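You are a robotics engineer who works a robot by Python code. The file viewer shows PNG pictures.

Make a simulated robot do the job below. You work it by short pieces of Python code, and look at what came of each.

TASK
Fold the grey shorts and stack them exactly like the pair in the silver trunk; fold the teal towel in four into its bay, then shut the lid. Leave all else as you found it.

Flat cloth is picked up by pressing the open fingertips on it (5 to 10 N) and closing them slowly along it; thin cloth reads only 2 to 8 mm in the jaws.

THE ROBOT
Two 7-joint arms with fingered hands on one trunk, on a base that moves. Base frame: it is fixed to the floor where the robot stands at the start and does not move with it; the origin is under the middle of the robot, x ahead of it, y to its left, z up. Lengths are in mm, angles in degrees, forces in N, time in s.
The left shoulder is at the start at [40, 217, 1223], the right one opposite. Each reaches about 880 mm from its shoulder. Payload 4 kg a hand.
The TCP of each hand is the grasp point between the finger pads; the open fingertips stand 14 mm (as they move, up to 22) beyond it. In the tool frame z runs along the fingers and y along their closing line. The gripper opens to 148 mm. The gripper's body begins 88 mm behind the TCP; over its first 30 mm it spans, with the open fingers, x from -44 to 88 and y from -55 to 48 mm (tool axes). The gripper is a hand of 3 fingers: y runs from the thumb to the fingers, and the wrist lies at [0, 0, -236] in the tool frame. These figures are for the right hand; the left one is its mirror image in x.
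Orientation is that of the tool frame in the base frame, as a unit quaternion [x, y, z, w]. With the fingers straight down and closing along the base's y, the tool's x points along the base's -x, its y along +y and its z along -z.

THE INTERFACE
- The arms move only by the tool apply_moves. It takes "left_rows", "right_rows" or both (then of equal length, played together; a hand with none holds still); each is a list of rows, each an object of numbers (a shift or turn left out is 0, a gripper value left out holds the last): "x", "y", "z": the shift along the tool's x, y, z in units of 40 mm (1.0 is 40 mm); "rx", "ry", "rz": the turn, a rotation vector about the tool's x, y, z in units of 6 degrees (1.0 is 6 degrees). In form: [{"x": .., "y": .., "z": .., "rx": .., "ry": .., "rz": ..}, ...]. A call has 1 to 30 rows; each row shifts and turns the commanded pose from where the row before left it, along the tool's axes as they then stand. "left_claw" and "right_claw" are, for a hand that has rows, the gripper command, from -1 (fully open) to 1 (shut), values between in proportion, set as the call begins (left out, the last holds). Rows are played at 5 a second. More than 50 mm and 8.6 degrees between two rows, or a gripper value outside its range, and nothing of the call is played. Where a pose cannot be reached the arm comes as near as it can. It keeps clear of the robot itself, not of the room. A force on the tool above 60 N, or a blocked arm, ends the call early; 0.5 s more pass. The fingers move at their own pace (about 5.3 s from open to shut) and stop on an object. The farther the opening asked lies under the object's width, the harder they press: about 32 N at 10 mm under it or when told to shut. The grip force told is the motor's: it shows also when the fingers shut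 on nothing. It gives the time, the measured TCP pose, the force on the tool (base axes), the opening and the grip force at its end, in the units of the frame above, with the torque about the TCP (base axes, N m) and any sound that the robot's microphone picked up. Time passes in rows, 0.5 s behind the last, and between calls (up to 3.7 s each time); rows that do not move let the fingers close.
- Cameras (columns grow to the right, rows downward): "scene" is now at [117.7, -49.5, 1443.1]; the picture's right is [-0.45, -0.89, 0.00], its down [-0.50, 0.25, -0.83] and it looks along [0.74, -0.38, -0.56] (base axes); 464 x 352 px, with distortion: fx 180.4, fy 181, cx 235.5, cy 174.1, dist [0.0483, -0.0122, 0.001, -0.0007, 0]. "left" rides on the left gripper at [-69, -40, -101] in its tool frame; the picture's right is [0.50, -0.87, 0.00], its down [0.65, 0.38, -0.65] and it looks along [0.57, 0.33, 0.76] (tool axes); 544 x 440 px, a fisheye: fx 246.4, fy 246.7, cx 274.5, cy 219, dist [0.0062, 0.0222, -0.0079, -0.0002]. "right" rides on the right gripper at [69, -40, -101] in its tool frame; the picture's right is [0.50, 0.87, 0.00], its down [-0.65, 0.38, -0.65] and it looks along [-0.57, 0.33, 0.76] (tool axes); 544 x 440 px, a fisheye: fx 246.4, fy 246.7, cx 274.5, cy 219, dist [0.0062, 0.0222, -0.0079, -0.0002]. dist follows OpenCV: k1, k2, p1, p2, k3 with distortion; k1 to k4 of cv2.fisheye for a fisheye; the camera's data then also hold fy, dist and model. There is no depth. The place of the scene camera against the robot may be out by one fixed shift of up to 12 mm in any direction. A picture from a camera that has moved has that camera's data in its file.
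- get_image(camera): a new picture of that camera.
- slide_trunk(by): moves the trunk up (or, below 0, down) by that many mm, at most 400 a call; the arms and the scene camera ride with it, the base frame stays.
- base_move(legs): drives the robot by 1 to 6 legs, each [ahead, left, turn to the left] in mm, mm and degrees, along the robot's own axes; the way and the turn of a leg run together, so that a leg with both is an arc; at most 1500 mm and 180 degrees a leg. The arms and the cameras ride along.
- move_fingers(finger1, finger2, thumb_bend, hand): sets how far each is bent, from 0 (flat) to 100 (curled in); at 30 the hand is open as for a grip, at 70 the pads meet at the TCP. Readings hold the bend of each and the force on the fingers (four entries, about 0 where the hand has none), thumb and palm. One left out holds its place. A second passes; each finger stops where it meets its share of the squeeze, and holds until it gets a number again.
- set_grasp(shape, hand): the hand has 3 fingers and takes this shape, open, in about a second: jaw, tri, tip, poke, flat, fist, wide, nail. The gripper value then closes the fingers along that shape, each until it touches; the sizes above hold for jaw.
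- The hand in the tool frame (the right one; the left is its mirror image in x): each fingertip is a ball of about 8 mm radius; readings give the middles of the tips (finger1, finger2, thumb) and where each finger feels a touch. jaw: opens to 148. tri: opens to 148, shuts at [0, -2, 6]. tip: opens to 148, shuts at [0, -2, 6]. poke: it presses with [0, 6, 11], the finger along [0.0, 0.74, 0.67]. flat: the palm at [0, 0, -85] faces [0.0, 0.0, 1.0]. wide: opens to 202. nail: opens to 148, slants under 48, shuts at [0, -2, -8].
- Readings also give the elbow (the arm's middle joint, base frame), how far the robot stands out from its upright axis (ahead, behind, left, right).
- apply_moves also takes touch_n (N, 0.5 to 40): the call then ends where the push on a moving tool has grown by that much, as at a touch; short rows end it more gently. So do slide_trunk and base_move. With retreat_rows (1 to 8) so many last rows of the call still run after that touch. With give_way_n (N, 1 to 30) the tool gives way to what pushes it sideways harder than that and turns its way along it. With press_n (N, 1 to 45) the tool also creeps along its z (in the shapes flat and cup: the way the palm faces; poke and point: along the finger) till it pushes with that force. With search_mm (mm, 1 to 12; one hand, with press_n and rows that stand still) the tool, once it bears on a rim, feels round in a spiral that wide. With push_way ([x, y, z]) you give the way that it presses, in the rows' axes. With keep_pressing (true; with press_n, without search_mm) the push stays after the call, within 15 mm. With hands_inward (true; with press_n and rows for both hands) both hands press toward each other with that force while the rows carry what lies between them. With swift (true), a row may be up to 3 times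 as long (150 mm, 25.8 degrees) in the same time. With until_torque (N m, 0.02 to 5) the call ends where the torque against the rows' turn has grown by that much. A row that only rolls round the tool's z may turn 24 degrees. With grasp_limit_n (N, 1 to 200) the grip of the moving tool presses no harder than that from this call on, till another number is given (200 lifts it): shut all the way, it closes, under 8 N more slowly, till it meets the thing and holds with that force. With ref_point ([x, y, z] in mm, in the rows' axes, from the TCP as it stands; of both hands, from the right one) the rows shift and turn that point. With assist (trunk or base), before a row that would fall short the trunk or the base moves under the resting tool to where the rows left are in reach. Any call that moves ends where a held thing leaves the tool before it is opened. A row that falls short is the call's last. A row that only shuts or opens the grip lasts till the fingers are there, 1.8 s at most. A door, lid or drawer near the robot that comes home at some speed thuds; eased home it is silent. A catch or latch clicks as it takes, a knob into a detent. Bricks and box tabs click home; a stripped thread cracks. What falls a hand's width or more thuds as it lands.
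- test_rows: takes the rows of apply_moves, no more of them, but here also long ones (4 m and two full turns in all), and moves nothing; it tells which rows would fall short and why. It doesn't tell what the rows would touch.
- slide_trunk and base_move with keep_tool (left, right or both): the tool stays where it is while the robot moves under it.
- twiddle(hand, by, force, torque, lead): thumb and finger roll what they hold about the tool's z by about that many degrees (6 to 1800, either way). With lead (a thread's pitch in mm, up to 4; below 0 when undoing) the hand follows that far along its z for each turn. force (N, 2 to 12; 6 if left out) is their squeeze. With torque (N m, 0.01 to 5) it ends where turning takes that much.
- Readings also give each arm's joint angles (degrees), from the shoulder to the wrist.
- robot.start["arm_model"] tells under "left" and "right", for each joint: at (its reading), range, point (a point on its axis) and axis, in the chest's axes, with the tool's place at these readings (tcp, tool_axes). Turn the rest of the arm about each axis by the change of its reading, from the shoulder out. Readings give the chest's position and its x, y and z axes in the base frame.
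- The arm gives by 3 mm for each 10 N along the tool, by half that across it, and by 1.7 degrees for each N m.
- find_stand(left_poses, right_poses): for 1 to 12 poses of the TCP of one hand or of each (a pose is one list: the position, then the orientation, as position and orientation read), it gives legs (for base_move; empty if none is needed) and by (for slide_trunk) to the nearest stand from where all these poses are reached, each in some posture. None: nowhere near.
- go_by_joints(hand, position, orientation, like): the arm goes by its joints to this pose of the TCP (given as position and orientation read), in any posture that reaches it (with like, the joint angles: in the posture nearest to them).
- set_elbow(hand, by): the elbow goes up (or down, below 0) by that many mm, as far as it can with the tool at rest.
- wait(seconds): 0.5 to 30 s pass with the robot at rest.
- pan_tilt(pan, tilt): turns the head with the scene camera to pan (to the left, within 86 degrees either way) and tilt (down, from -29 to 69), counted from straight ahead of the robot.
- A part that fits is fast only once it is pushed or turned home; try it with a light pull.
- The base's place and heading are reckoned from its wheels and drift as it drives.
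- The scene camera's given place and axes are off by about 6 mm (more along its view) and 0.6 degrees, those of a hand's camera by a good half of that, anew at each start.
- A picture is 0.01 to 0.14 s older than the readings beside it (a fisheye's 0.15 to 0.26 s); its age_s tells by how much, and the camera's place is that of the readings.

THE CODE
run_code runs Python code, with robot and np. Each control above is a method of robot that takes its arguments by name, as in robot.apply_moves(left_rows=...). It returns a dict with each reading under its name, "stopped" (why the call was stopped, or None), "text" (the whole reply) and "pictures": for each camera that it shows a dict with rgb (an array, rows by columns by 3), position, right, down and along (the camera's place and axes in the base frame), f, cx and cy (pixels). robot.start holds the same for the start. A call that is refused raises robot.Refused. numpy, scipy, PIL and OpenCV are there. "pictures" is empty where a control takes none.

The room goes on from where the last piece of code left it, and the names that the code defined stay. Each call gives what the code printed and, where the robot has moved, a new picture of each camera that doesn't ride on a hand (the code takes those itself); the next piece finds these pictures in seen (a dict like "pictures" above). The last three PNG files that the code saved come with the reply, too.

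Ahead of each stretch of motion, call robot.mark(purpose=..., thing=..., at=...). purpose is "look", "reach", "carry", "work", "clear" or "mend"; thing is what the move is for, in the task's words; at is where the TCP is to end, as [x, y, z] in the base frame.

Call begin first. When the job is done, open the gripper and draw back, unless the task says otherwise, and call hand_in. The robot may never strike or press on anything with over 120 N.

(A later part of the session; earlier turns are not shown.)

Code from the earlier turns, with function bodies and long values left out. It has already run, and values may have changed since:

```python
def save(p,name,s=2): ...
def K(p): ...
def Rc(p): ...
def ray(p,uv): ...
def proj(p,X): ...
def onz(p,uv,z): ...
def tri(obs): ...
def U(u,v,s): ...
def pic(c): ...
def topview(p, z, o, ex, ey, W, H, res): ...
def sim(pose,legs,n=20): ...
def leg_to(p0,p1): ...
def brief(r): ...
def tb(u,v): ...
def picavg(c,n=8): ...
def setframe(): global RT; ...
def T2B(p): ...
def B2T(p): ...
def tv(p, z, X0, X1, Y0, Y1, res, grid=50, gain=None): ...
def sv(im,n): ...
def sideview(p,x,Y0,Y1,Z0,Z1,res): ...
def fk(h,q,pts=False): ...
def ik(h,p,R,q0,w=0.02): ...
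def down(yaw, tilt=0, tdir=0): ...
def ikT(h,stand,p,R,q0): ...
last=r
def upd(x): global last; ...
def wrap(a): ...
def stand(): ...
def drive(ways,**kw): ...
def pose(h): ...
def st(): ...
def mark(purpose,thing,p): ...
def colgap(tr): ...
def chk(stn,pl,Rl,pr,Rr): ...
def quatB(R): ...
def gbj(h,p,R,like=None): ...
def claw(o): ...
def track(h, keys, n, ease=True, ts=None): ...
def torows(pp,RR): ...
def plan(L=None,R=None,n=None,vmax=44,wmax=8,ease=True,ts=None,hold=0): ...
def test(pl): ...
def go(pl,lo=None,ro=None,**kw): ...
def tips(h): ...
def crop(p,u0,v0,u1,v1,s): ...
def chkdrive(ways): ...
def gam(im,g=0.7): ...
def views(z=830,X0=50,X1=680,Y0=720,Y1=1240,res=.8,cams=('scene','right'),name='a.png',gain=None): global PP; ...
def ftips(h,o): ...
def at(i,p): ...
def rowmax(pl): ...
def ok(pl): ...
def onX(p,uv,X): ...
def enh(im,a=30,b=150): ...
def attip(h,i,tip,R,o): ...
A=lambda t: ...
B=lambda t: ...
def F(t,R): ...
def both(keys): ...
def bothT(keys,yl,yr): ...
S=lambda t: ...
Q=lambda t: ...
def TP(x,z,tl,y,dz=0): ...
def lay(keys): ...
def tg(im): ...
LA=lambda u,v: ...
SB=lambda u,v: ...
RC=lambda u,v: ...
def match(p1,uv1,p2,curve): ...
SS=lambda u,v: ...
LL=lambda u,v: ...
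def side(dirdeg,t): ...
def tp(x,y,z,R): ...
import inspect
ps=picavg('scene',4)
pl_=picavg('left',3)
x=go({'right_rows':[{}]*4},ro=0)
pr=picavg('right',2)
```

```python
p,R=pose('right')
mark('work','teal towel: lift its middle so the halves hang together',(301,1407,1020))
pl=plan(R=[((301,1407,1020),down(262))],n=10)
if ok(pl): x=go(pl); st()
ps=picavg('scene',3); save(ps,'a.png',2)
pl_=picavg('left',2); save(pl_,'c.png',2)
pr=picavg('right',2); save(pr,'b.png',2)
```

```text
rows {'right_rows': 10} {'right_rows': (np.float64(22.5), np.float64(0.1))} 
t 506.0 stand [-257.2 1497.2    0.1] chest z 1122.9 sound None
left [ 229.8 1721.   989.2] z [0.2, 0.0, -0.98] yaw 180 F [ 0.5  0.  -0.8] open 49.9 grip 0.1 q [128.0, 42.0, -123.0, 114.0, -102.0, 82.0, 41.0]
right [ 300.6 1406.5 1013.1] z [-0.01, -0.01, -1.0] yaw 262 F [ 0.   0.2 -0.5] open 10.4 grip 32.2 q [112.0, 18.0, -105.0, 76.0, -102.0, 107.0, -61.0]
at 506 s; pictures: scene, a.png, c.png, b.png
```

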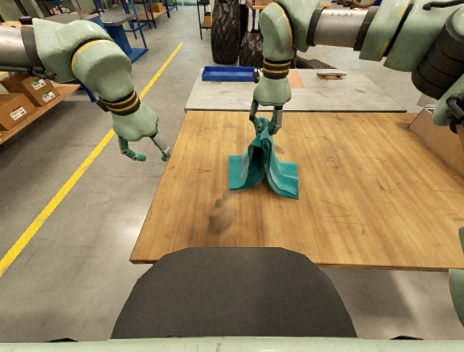

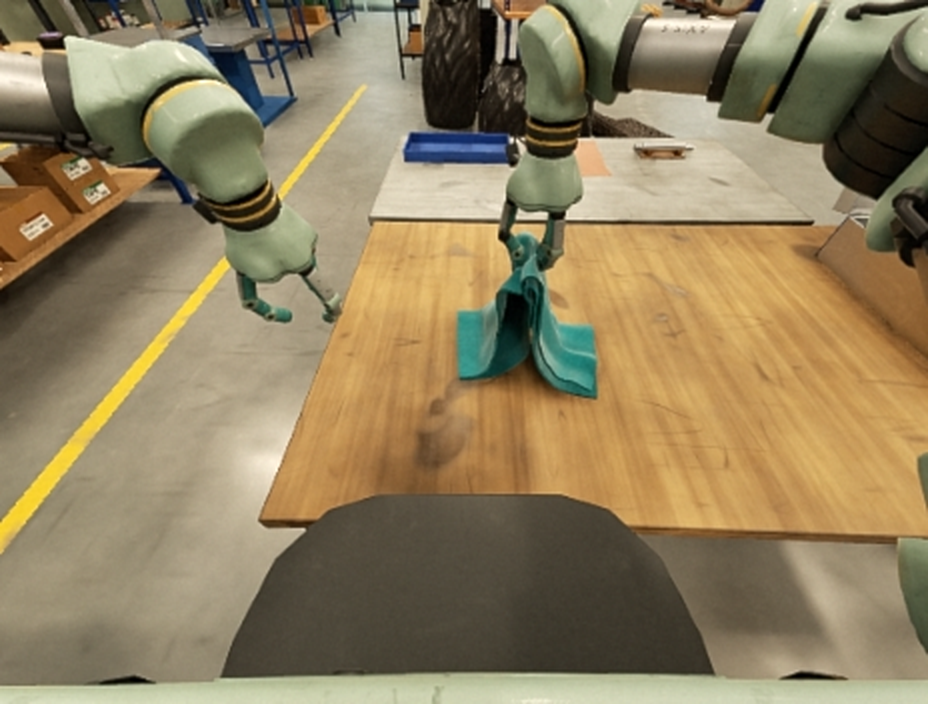

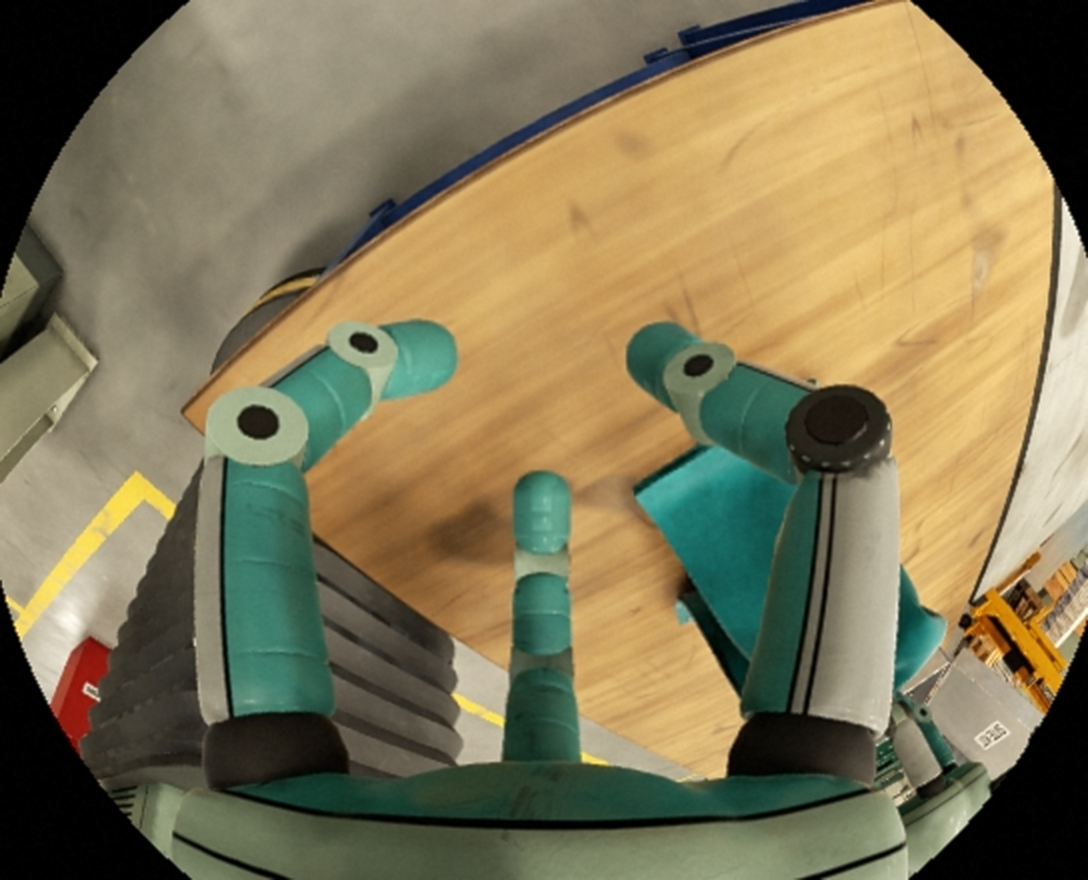

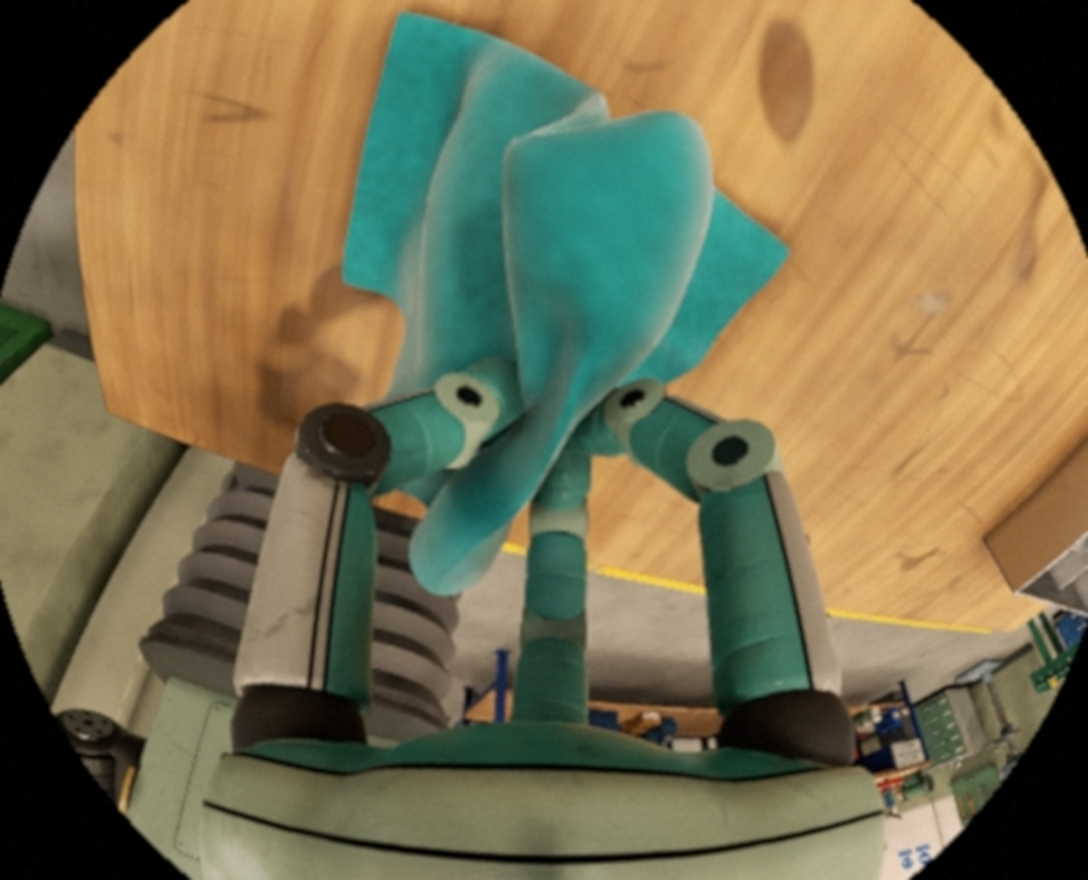

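```python
q0=last['right_joint angles']
am=robot.start['arm_model']['right']
try:
    print([j['range'] for j in am['joints']])
except Exception as e: print(am)
for Z in (1320,1250):
  for Ys in (340,400,460):
    stn=(-255,Ys,0,Z)
    q=np.array(q0)
    print('stand',stn)
    for (X,z,t) in [(380,1195,25),(500,1195,35),(535,1100,38),(520,1040,38),(450,980,32),(370,910,26),(305,850,22),(265,850,8)]:
        a=ikT('right',stn,(X,221,z),down(180,t,0),q); q=a[0]
        print('  ',X,z,t,a[0].round(),round(a[1],1))
```

```text
{'at': [-3.32, 123.73, 28.13, 105.87, -93.84, 124.07, 75.99], 'range': [[-66.0, 170.0], [-23.0, 147.0], [-147.0, 147.0], [2.0, 144.0], [-164.0, 164.0], [-164.0, 164.0], [-172.0, 172.0]], 'point': [[35.6, -144.2, 1.2], [35.6, -214.3, 1.3], [38.9, -305.3, 62.3], [73.7, -509.8, 214.7], [158.4, -489.1, 249.4], [320.7, -398.5, 283.1], [321.2, -398.4, 228.1]], 'axis': [[0.0, -1.0, 0.0018], [-0.9985, 0.0001, 0.0543], [0.0301, -0.8307, 0.5559], [-0.431, 0.491, 0.757], [0.8592, 0.4796, 0.1781], [0.2166, 0.8397, -0.498], [0.0095, 0.0002, -1.0]], 'slides': [False, False, False, False, False, False, False], 'tcp': [322.9, -398.4, 47.4], 'tool_axes': [[-1.0, 0.0027, -0.0095], [0.0027, 1.0, 0.0002], [0.0095, 0.0002, -1.0]]}
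stand (-255, 340, 0, 1320)
   380 1195 25 [  98.   26.  -87.   87. -136.  102.   30.] 0.0
   500 1195 35 [  94.   16.  -85.   59. -138.   85.   21.] 0.0
   535 1100 38 [  84.   12.  -84.   48. -142.   71.   23.] 0.0
   520 1040 38 [  79.   13.  -85.   52. -146.   67.   30.] 0.0
   450 980 32 [  74.   20.  -88.   69. -150.   74.   38.] 0.0
   370 910 26 [  68.   24.  -91.   81. -155.   77.   46.] 0.0
   305 850 22 [  62.   26.  -94.   88. -159.   78.   52.] 0.0
   265 850 8 [  64.   26.  -93.   86. -145.   84.   42.] 0.0
stand (-255, 400, 0, 1320)
   380 1195 25 [  99.   34.  -88.   89. -134.  100.   26.] 0.0
   500 1195 35 [  94.   23.  -86.   62. -136.   83.   18.] 0.0
   535 1100 38 [  84.   19.  -84.   52. -139.   69.   20.] 0.0
   520 1040 38 [  78.   20.  -84.   56. -143.   65.   26.] 0.0
   450 980 32 [  74.   27.  -87.   72. -147.   71.   35.] 0.0
   370 910 26 [  67.   32.  -90.   84. -152.   74.   42.] 0.0
   305 850 22 [  61.   34.  -92.   90. -157.   74.   48.] 0.0
   265 850 8 [  63.   33.  -93.   88. -143.   81.   38.] 0.0
stand (-255, 460, 0, 1320)
   380 1195 25 [ 100.   41.  -90.   89. -131.   96.   21.] 0.0
   500 1195 35 [  95.   29.  -86.   62. -132.   81.   13.] 0.0
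   535 1100 38 [  84.   25.  -84.   52. -134.   66.   15.] 0.0
   520 1040 38 [  78.   26.  -84.   56. -138.   62.   22.] 0.0
   450 980 32 [  74.   33.  -87.   72. -143.   66.   30.] 0.0
   370 910 26 [  67.   38.  -90.   84. -148.   69.   38.] 0.0
   305 850 22 [  60.   41.  -92.   90. -153.   68.   44.] 0.0
   265 850 8 [  64.   40.  -93.   88. -139.   77.   34.] 0.0
stand (-255, 340, 0, 1250)
   380 1195 25 [ 107.   24.  -90.   82. -129.  104.   25.] 0.0
   500 1195 35 [ 102.   14.  -88.   53. -132.   88.   15.] 0.0
   535 1100 38 [  92.   12.  -87.   48. -136.   75.   20.] 0.0
   520 1040 38 [  87.   15.  -88.   56. -141.   72.   28.] 0.0
   450 980 32 [  83.   22.  -91.   74. -144.   78.   38.] 0.0
   370 910 26 [  78.   26.  -95.   88. -149.   82.   47.] 0.0
   305 850 22 [  72.   29.  -97.   96. -154.   83.   53.] 0.0
   265 850 8 [  73.   28.  -96.   94. -140.   89.   44.] 0.0
stand (-255, 400, 0, 1250)
   380 1195 25 [ 108.   32.  -90.   84. -128.  103.   21.] 0.0
   500 1195 35 [ 102.   21.  -88.   57. -130.   87.   12.] 0.0
   535 1100 38 [  92.   19.  -87.   52. -133.   74.   17.] 0.0
   520 1040 38 [  86.   22.  -87.   59. -138.   70.   25.] 0.0
   450 980 32 [  83.   29.  -91.   76. -142.   76.   34.] 0.0
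   370 910 26 [  77.   34.  -93.   90. -147.   79.   43.] 0.0
   305 850 22 [  71.   37.  -96.   99. -152.   80.   49.] 0.0
   265 850 8 [  73.   36.  -96.   96. -138.   86.   40.] 0.0
stand (-255, 460, 0, 1250)
   380 1195 25 [ 109.   38.  -92.   84. -125.  101.   15.] 0.0
   500 1195 35 [ 103.   27.  -89.   57. -127.   85.    7.] 0.0
   535 1100 38 [  92.   25.  -87.   52. -130.   72.   12.] 0.0
   520 1040 38 [  86.   28.  -87.   59. -134.   68.   20.] 0.0
   450 980 32 [  82.   35.  -90.   77. -138.   72.   29.] 0.0
   370 910 26 [  77.   41.  -93.   91. -143.   75.   38.] 0.0
   305 850 22 [  70.   44.  -95.   99. -149.   75.   45.] 0.0
   265 850 8 [  73.   43.  -96.   96. -135.   83.   34.] 0.0
at 506 s; pictures: none, as the robot has not moved
```

```python
mark('work','teal towel: lift it clear so it hangs folded in four',(301,1407,1195))
x=upd(robot.slide_trunk(by=180)); st()
ps=picavg('scene',3); save(ps,'a.png',2)
pl_=picavg('left',2); save(pl_,'c.png',2)
pr=picavg('right',2); save(pr,'b.png',2)
```

```text
t 509.1 stand [-257.2 1497.2    0.1] chest z 1303.1 sound None
left [ 230.2 1720.7 1168.9] z [0.2, 0.0, -0.98] yaw 180 F [ 0.4 -0.2 -0.9] open 49.9 grip 0.1 q [128.0, 42.0, -123.0, 115.0, -102.0, 82.0, 41.0]
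right [ 301.5 1406.7 1192.7] z [-0.01, -0.01, -1.0] yaw 262 F [ 0.1  0.1 -0.4] open 10.4 grip 32.0 q [112.0, 18.0, -104.0, 77.0, -103.0, 108.0, -61.0]
at 513 s; pictures: scene, a.png, c.png, b.png
```

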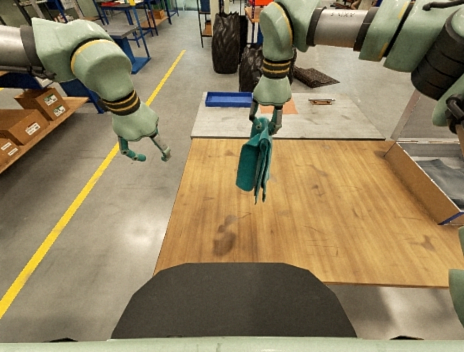

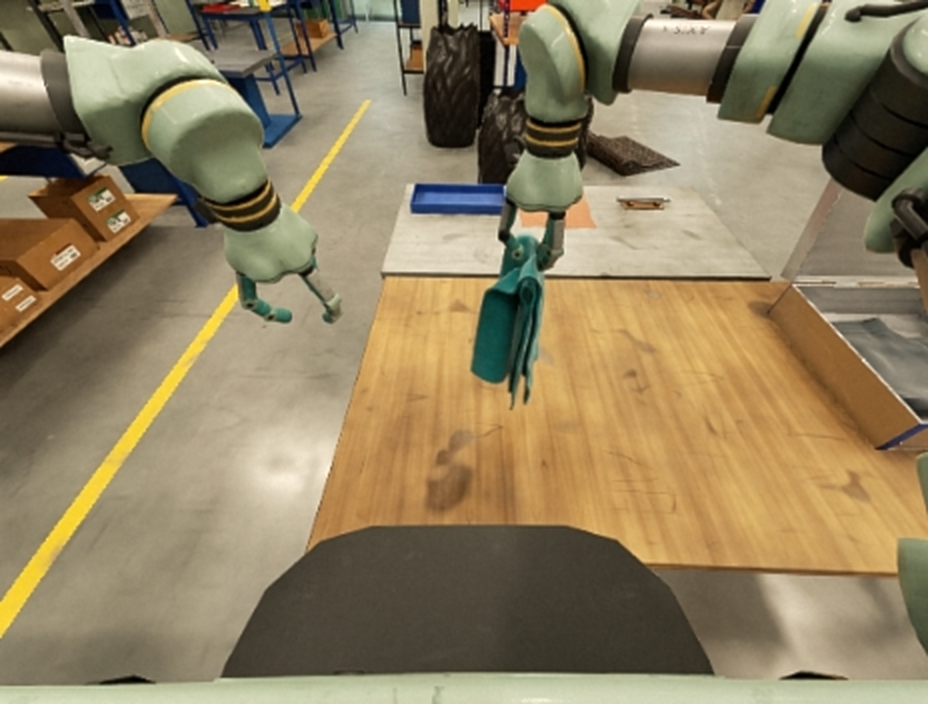

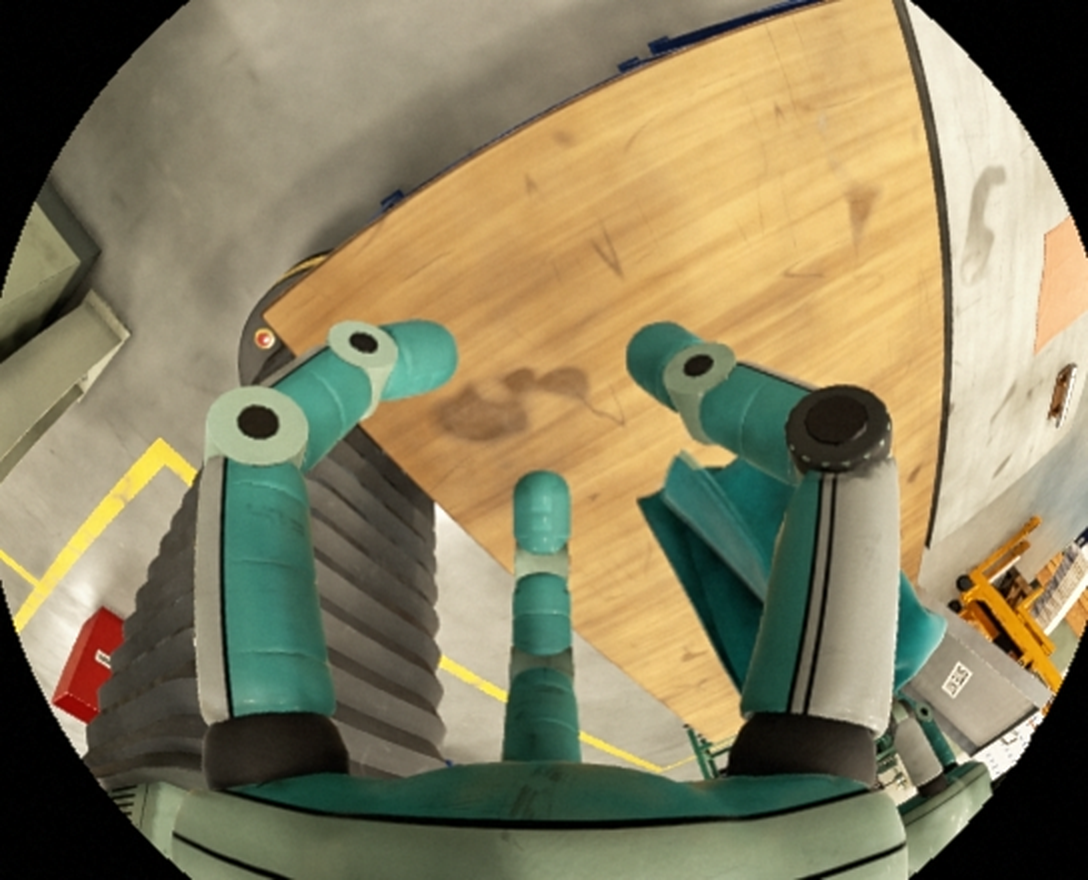

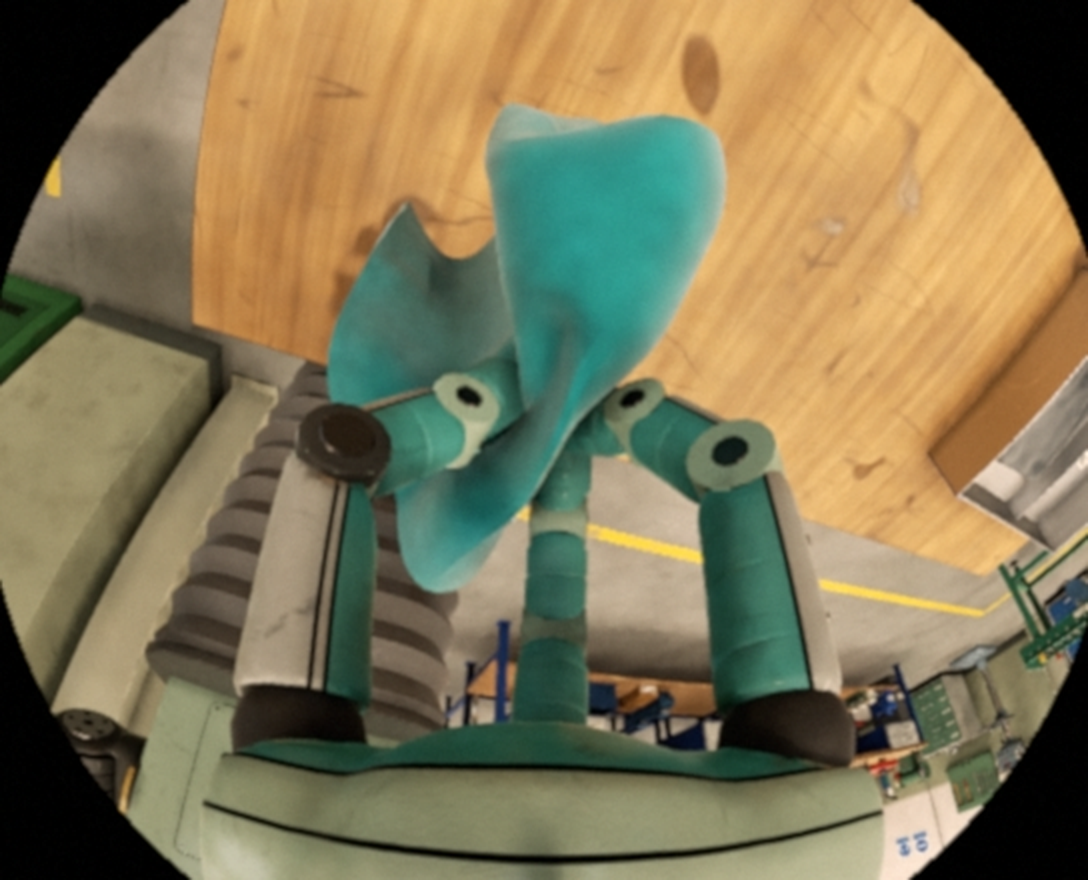

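```python
ps=picavg('scene',10)
im=crop(ps,215,100,305,220,8)
print(type(im))
sv(gam(im,0.6) if True else im,'a.png')
im=crop(pl_,300,200,500,400,5); sv(gam(im,0.6),'c.png')
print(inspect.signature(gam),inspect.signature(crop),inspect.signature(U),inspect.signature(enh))
```

```text
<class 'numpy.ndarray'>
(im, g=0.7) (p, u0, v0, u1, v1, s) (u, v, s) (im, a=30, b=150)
at 513 s; pictures: a.png, c.png
```

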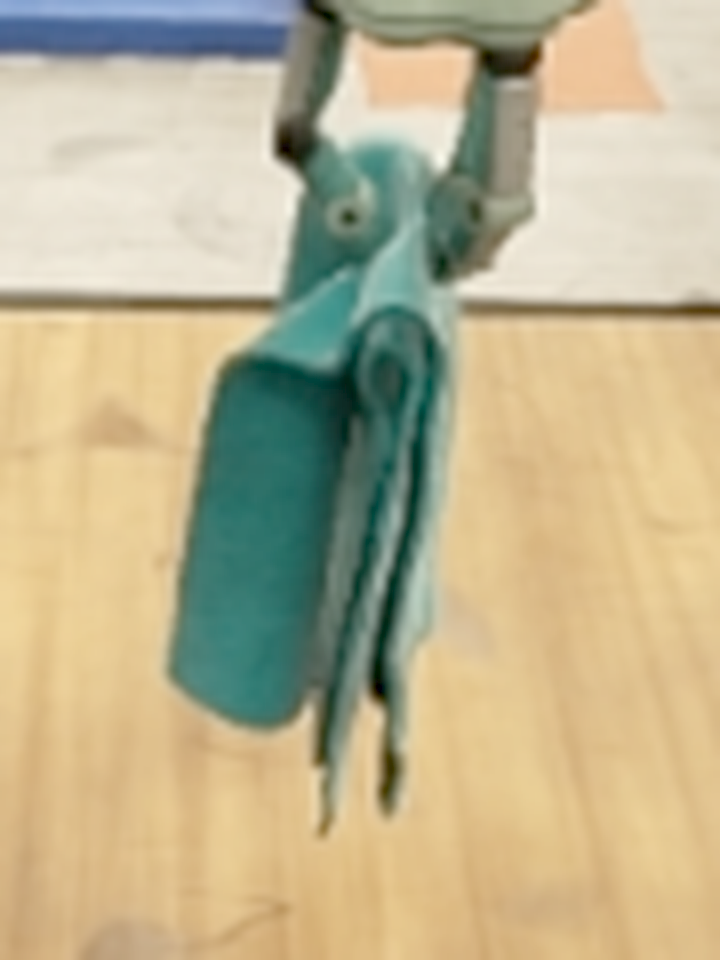

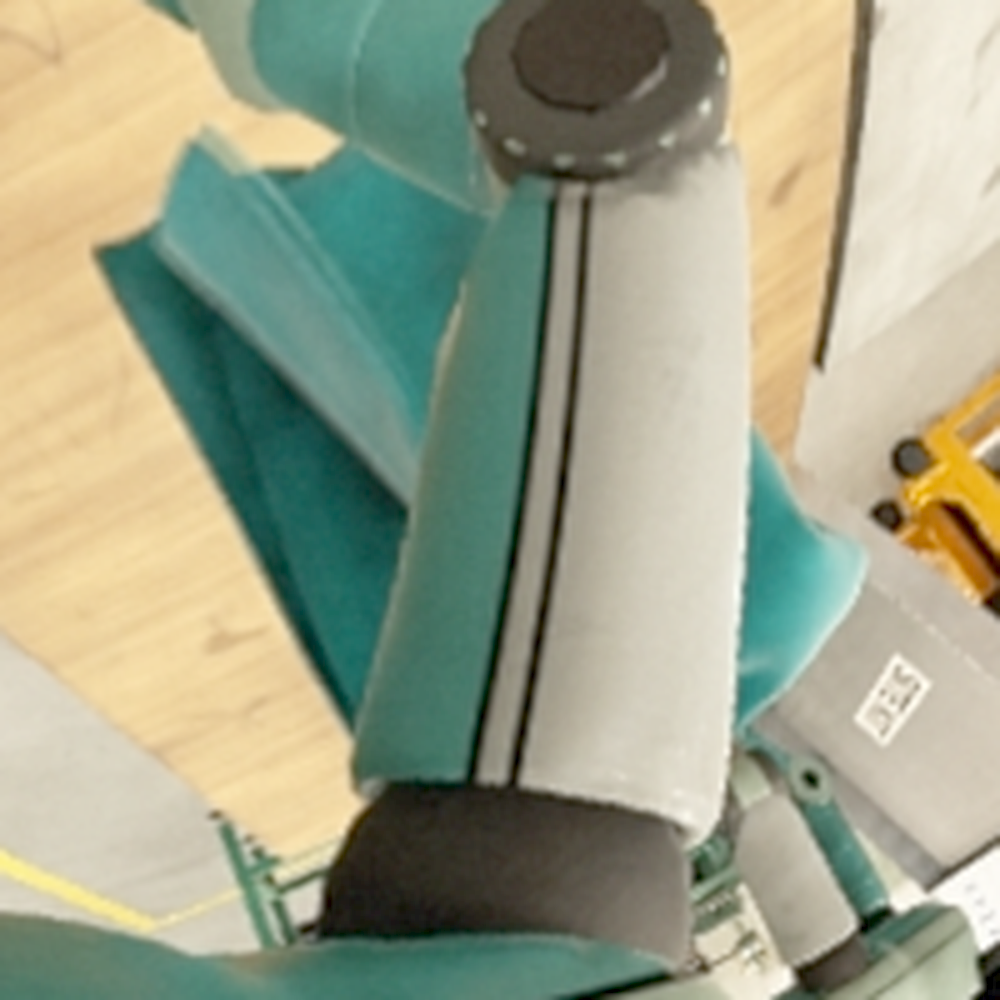

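```python
P,e=tri([(ps,(255.6,204.4)),(pl_,(319,250))]); print(B2T(P),e)
P,e=tri([(ps,(215+170/8,100+675/8)),(pl_,(300+205/5,200+130/5))]); print(B2T(P),e)
print(chkdrive([(-275,1000,0),(-262,400,0)]),chkdrive([(-262,400,0)]))
pl=plan(R=[((420,1317,1222),down(180,22,0))],wmax=6)
ok(pl)
```

```text
[ 213.6 1429.2  937.9] [2.1, 2.1]
[ 271.  1499.   981.5] [1.7, 1.7]
36.905811110964656 36.905811110964656
rows {'right_rows': 18} {'right_rows': (np.float64(10.7), np.float64(6.0))}
at 513 s; pictures: scene
```

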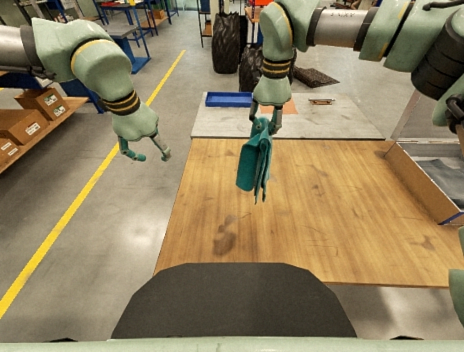

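```python
mark('carry','teal towel to its bay',(420,221,1222))
x=go(pl); st()
ps=picavg('scene',6); save(ps,'a.png',2)
pl_=picavg('left',2); save(pl_,'c.png',2)
pr=picavg('right',2); save(pr,'b.png',2)
```

```text
t 516.8 stand [-257.2 1497.2    0.1] chest z 1303.1 sound None
left [ 229.8 1720.3 1170.1] z [0.21, 0.0, -0.98] yaw 180 F [ 0.5 -0.3 -0.7] open 49.9 grip 0.2 q [128.0, 42.0, -123.0, 115.0, -102.0, 82.0, 41.0]
right [ 420.1 1316.8 1223. ] z [0.38, -0.0, -0.93] yaw 180 F [ 0.4 -0.5 -0.2] open 9.9 grip 31.8 q [108.0, 27.0, -98.0, 71.0, -119.0, 96.0, 15.0]
at 521 s; pictures: scene, a.png, c.png, b.png
```

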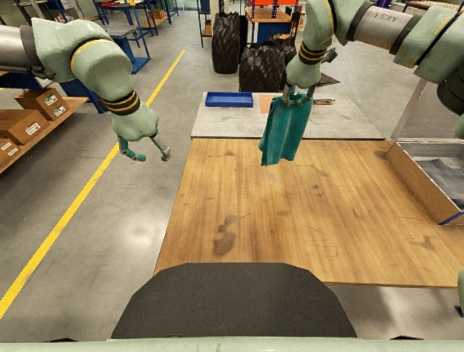

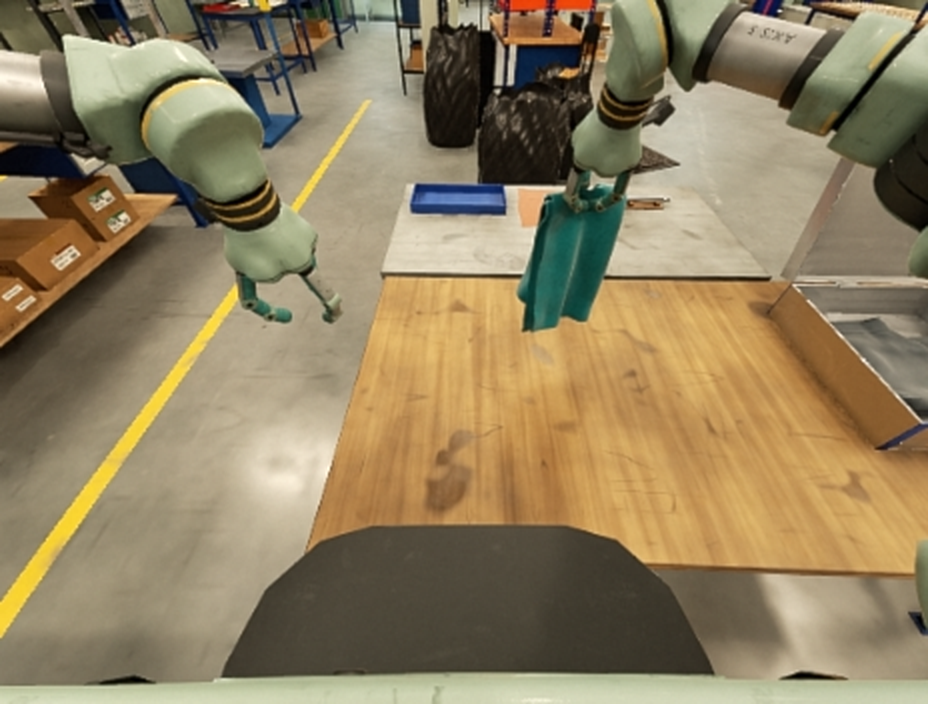

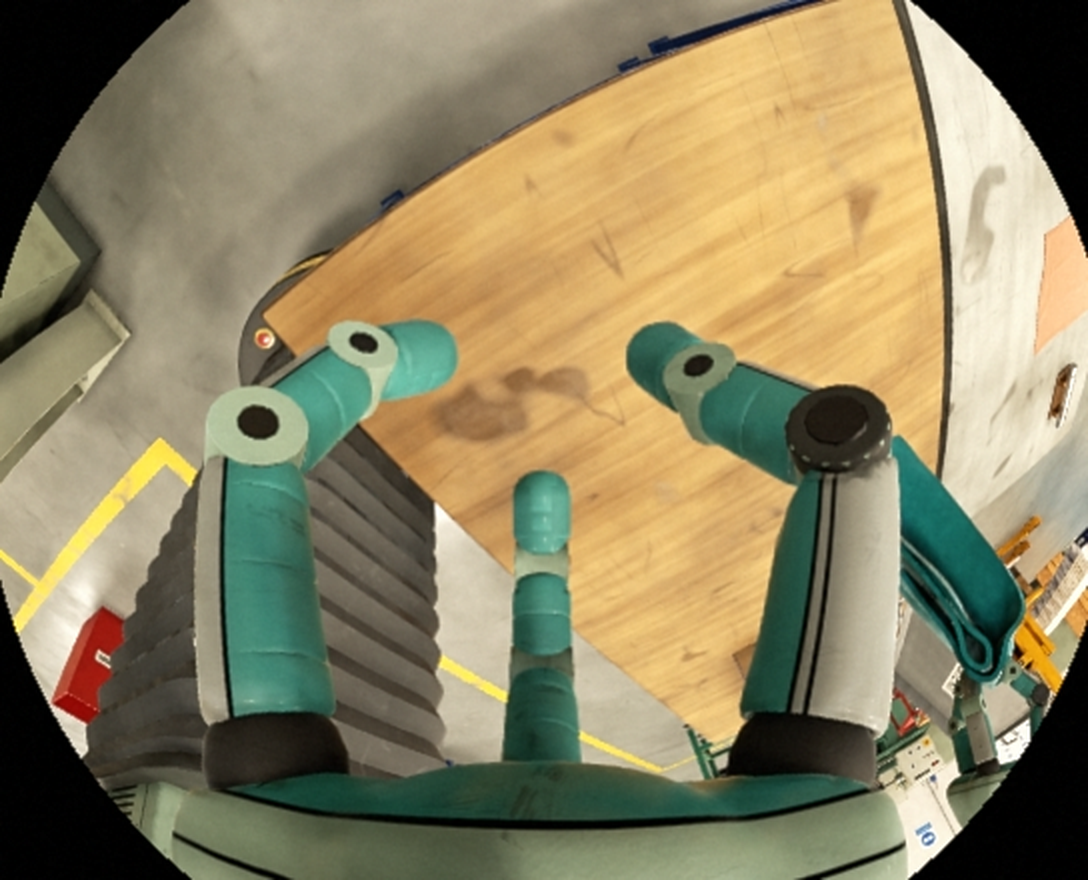

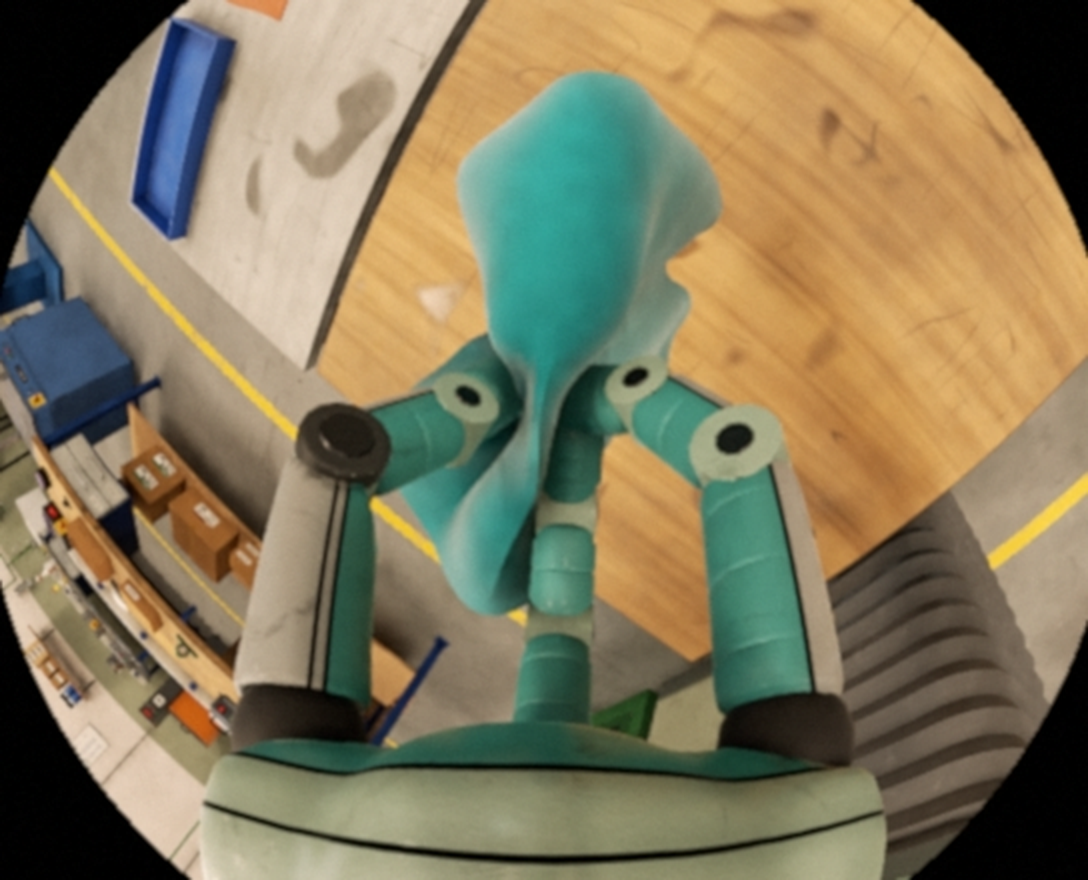

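```python
print(last['right_bend'],last['right_finger forces'],last['right_fingertips'])
ps=picavg('scene',10)
sv(gam(crop(ps,240,70,340,180,8),0.6),'a.png')
sv(gam(crop(pl_,420,200,544,380,5),0.6),'c.png')
```

```text
[70.0, 73.0, 68.0] [0.1, 0.0, 0.1, 0.1, 0.0, 0.0] [[9.8, 4.1, 2.8], [0.9, 7.2, 1.4], [-0.1, -14.7, 6.7]]
at 521 s; pictures: a.png, c.png
```

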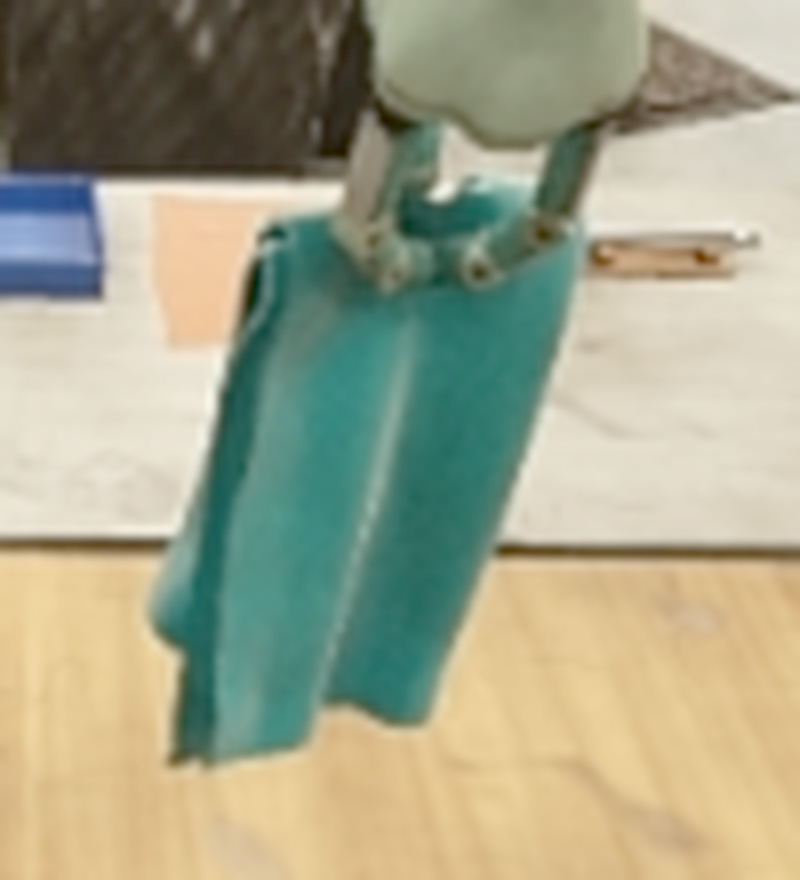

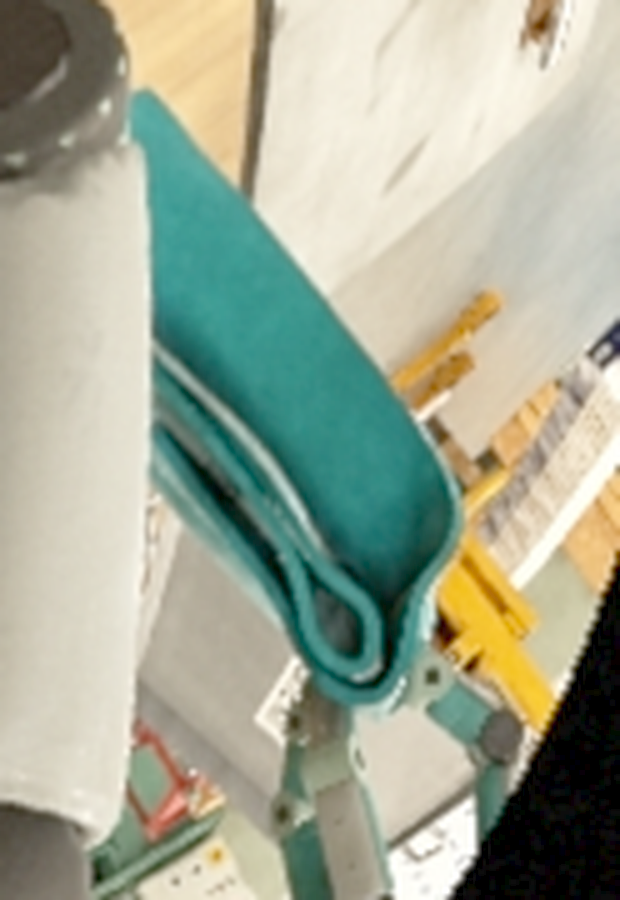

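```python
print(chkdrive([(-260,400,0)]))
x=drive([(-260,400,0)]); st()
print(last['right_bend'],last['right_fingertips'])
ps=picavg('scene',8); save(ps,'a.png',2)
pl_=picavg('left',2); save(pl_,'c.png',2)
pr=picavg('right',2); save(pr,'b.png',2)
```

```text
36.905811110964656
legs [[-4.0, -1097.0, -0.0]] max X -257.0
t 526.2 stand [-243.8  460.     0.5] chest z 1303.1 sound None
left [ 240.7  684.  1170.3] z [0.21, 0.0, -0.98] yaw 180 F [ 0.6 -0.3 -0.6] open 49.9 grip 0.0 q [128.0, 42.0, -123.0, 114.0, -102.0, 82.0, 41.0]
right [ 433.4  281.6 1223. ] z [0.38, 0.01, -0.93] yaw 181 F [ 0.8 -0.8  0. ] open 9.9 grip 31.4 q [108.0, 27.0, -98.0, 71.0, -119.0, 96.0, 15.0]
[70.0, 73.0, 68.0] [[9.8, 4.1, 2.8], [0.9, 7.2, 1.4], [-0.1, -14.7, 6.7]]
at 528 s; pictures: scene, a.png, c.png, b.png
```

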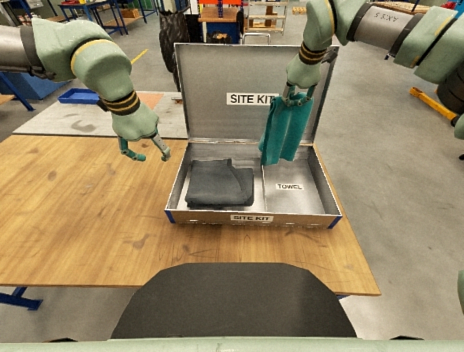

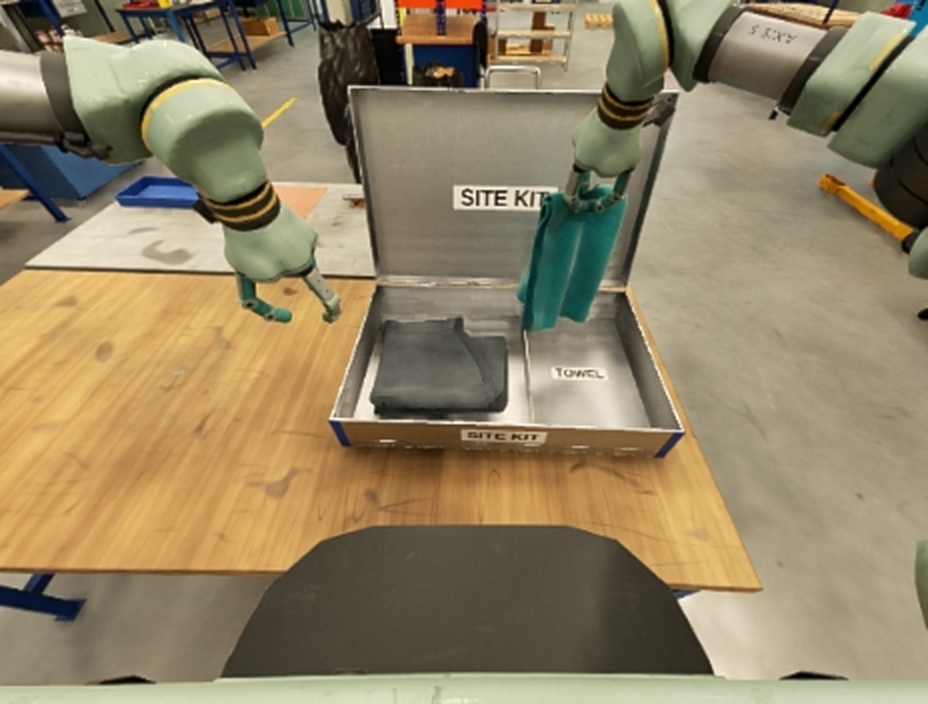

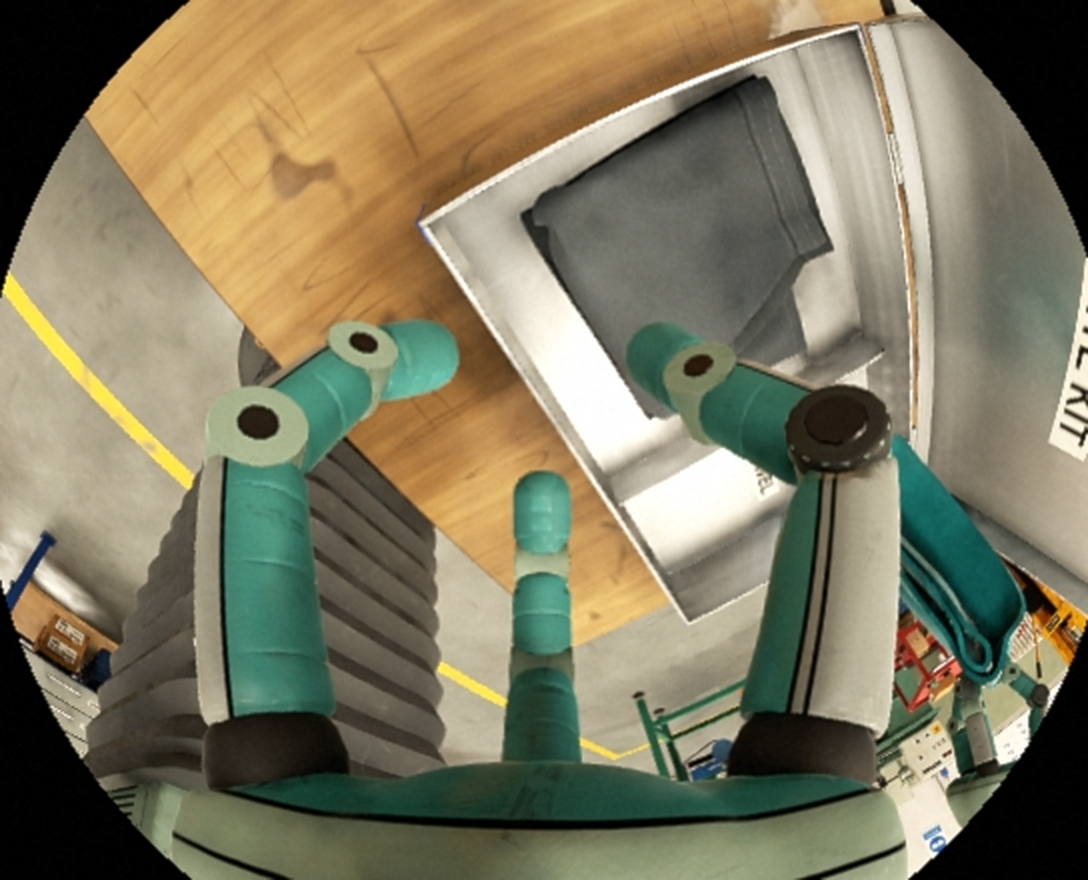

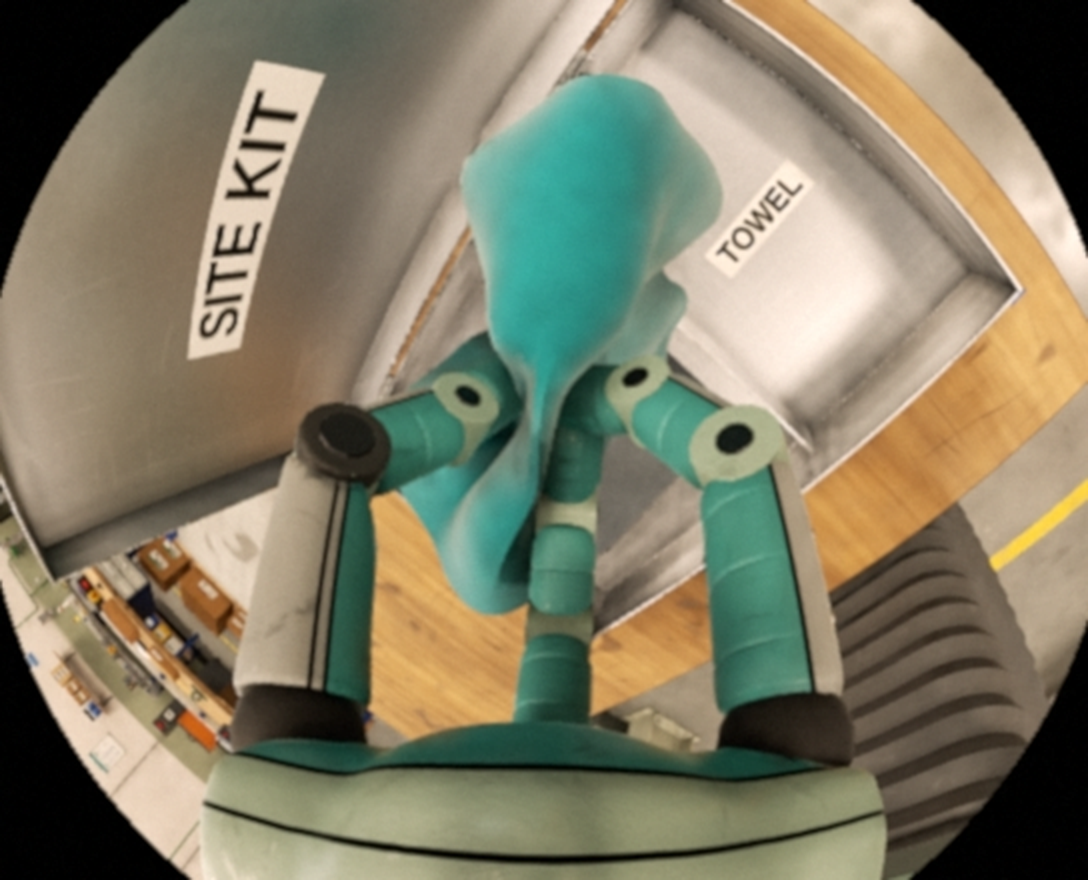

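```python
print(last['text'][-400:])
a=tv(ps,923,100,700,0,800,1.0); sv(a,'a.png')
b=tv(pr,923,100,700,0,800,1.0); sv(b,'b.png')
c=tv(pl_,923,100,700,0,800,1.0); sv(c,'c.png')
# rim corners
for nm,obs in dict(FR=[(ps,(684/2,431/2)),(pr,(1023/2,290/2)),(pl_,(688/2,623/2))],FL=[(ps,(330/2,420/2)),(pl_,(420/2,222/2))],BL=[(ps,(378/2,284/2)),(pl_,(860/2,27/2))]).items():
    P,e=tri(obs); print(nm,B2T(P),e)
```

```text
angles: [108.4, 26.8, -97.6, 71.1, -119.0, 95.6, 15.3]
right_elbow: [1102.0, -275.0, 1408.0]
trunk travel left (down, up): [-473.0, 32.0]
robot x, y, heading: [1365.2, -707.5, 165.8]
stands out: [720.0, 280.0, 520.0, 430.0]
chest position: [1360.4, -705.7, 1303.1]
chest axes: [[-0.9691, 0.2466, -0.005], [-0.2466, -0.9691, 0.0009], [-0.0046, 0.0021, 1.0]]
head pan, tilt: [0.1, 47.9]
stops so far: 1
FR [191.6  92.6 925.8] [3.8, 3.1, 4.0]
FL [208.1 718.4 928.6] [1.8, 1.8]
BL [604.2 703.9 922.5] [0.6, 0.6]
at 528 s; pictures: a.png, b.png, c.png
```

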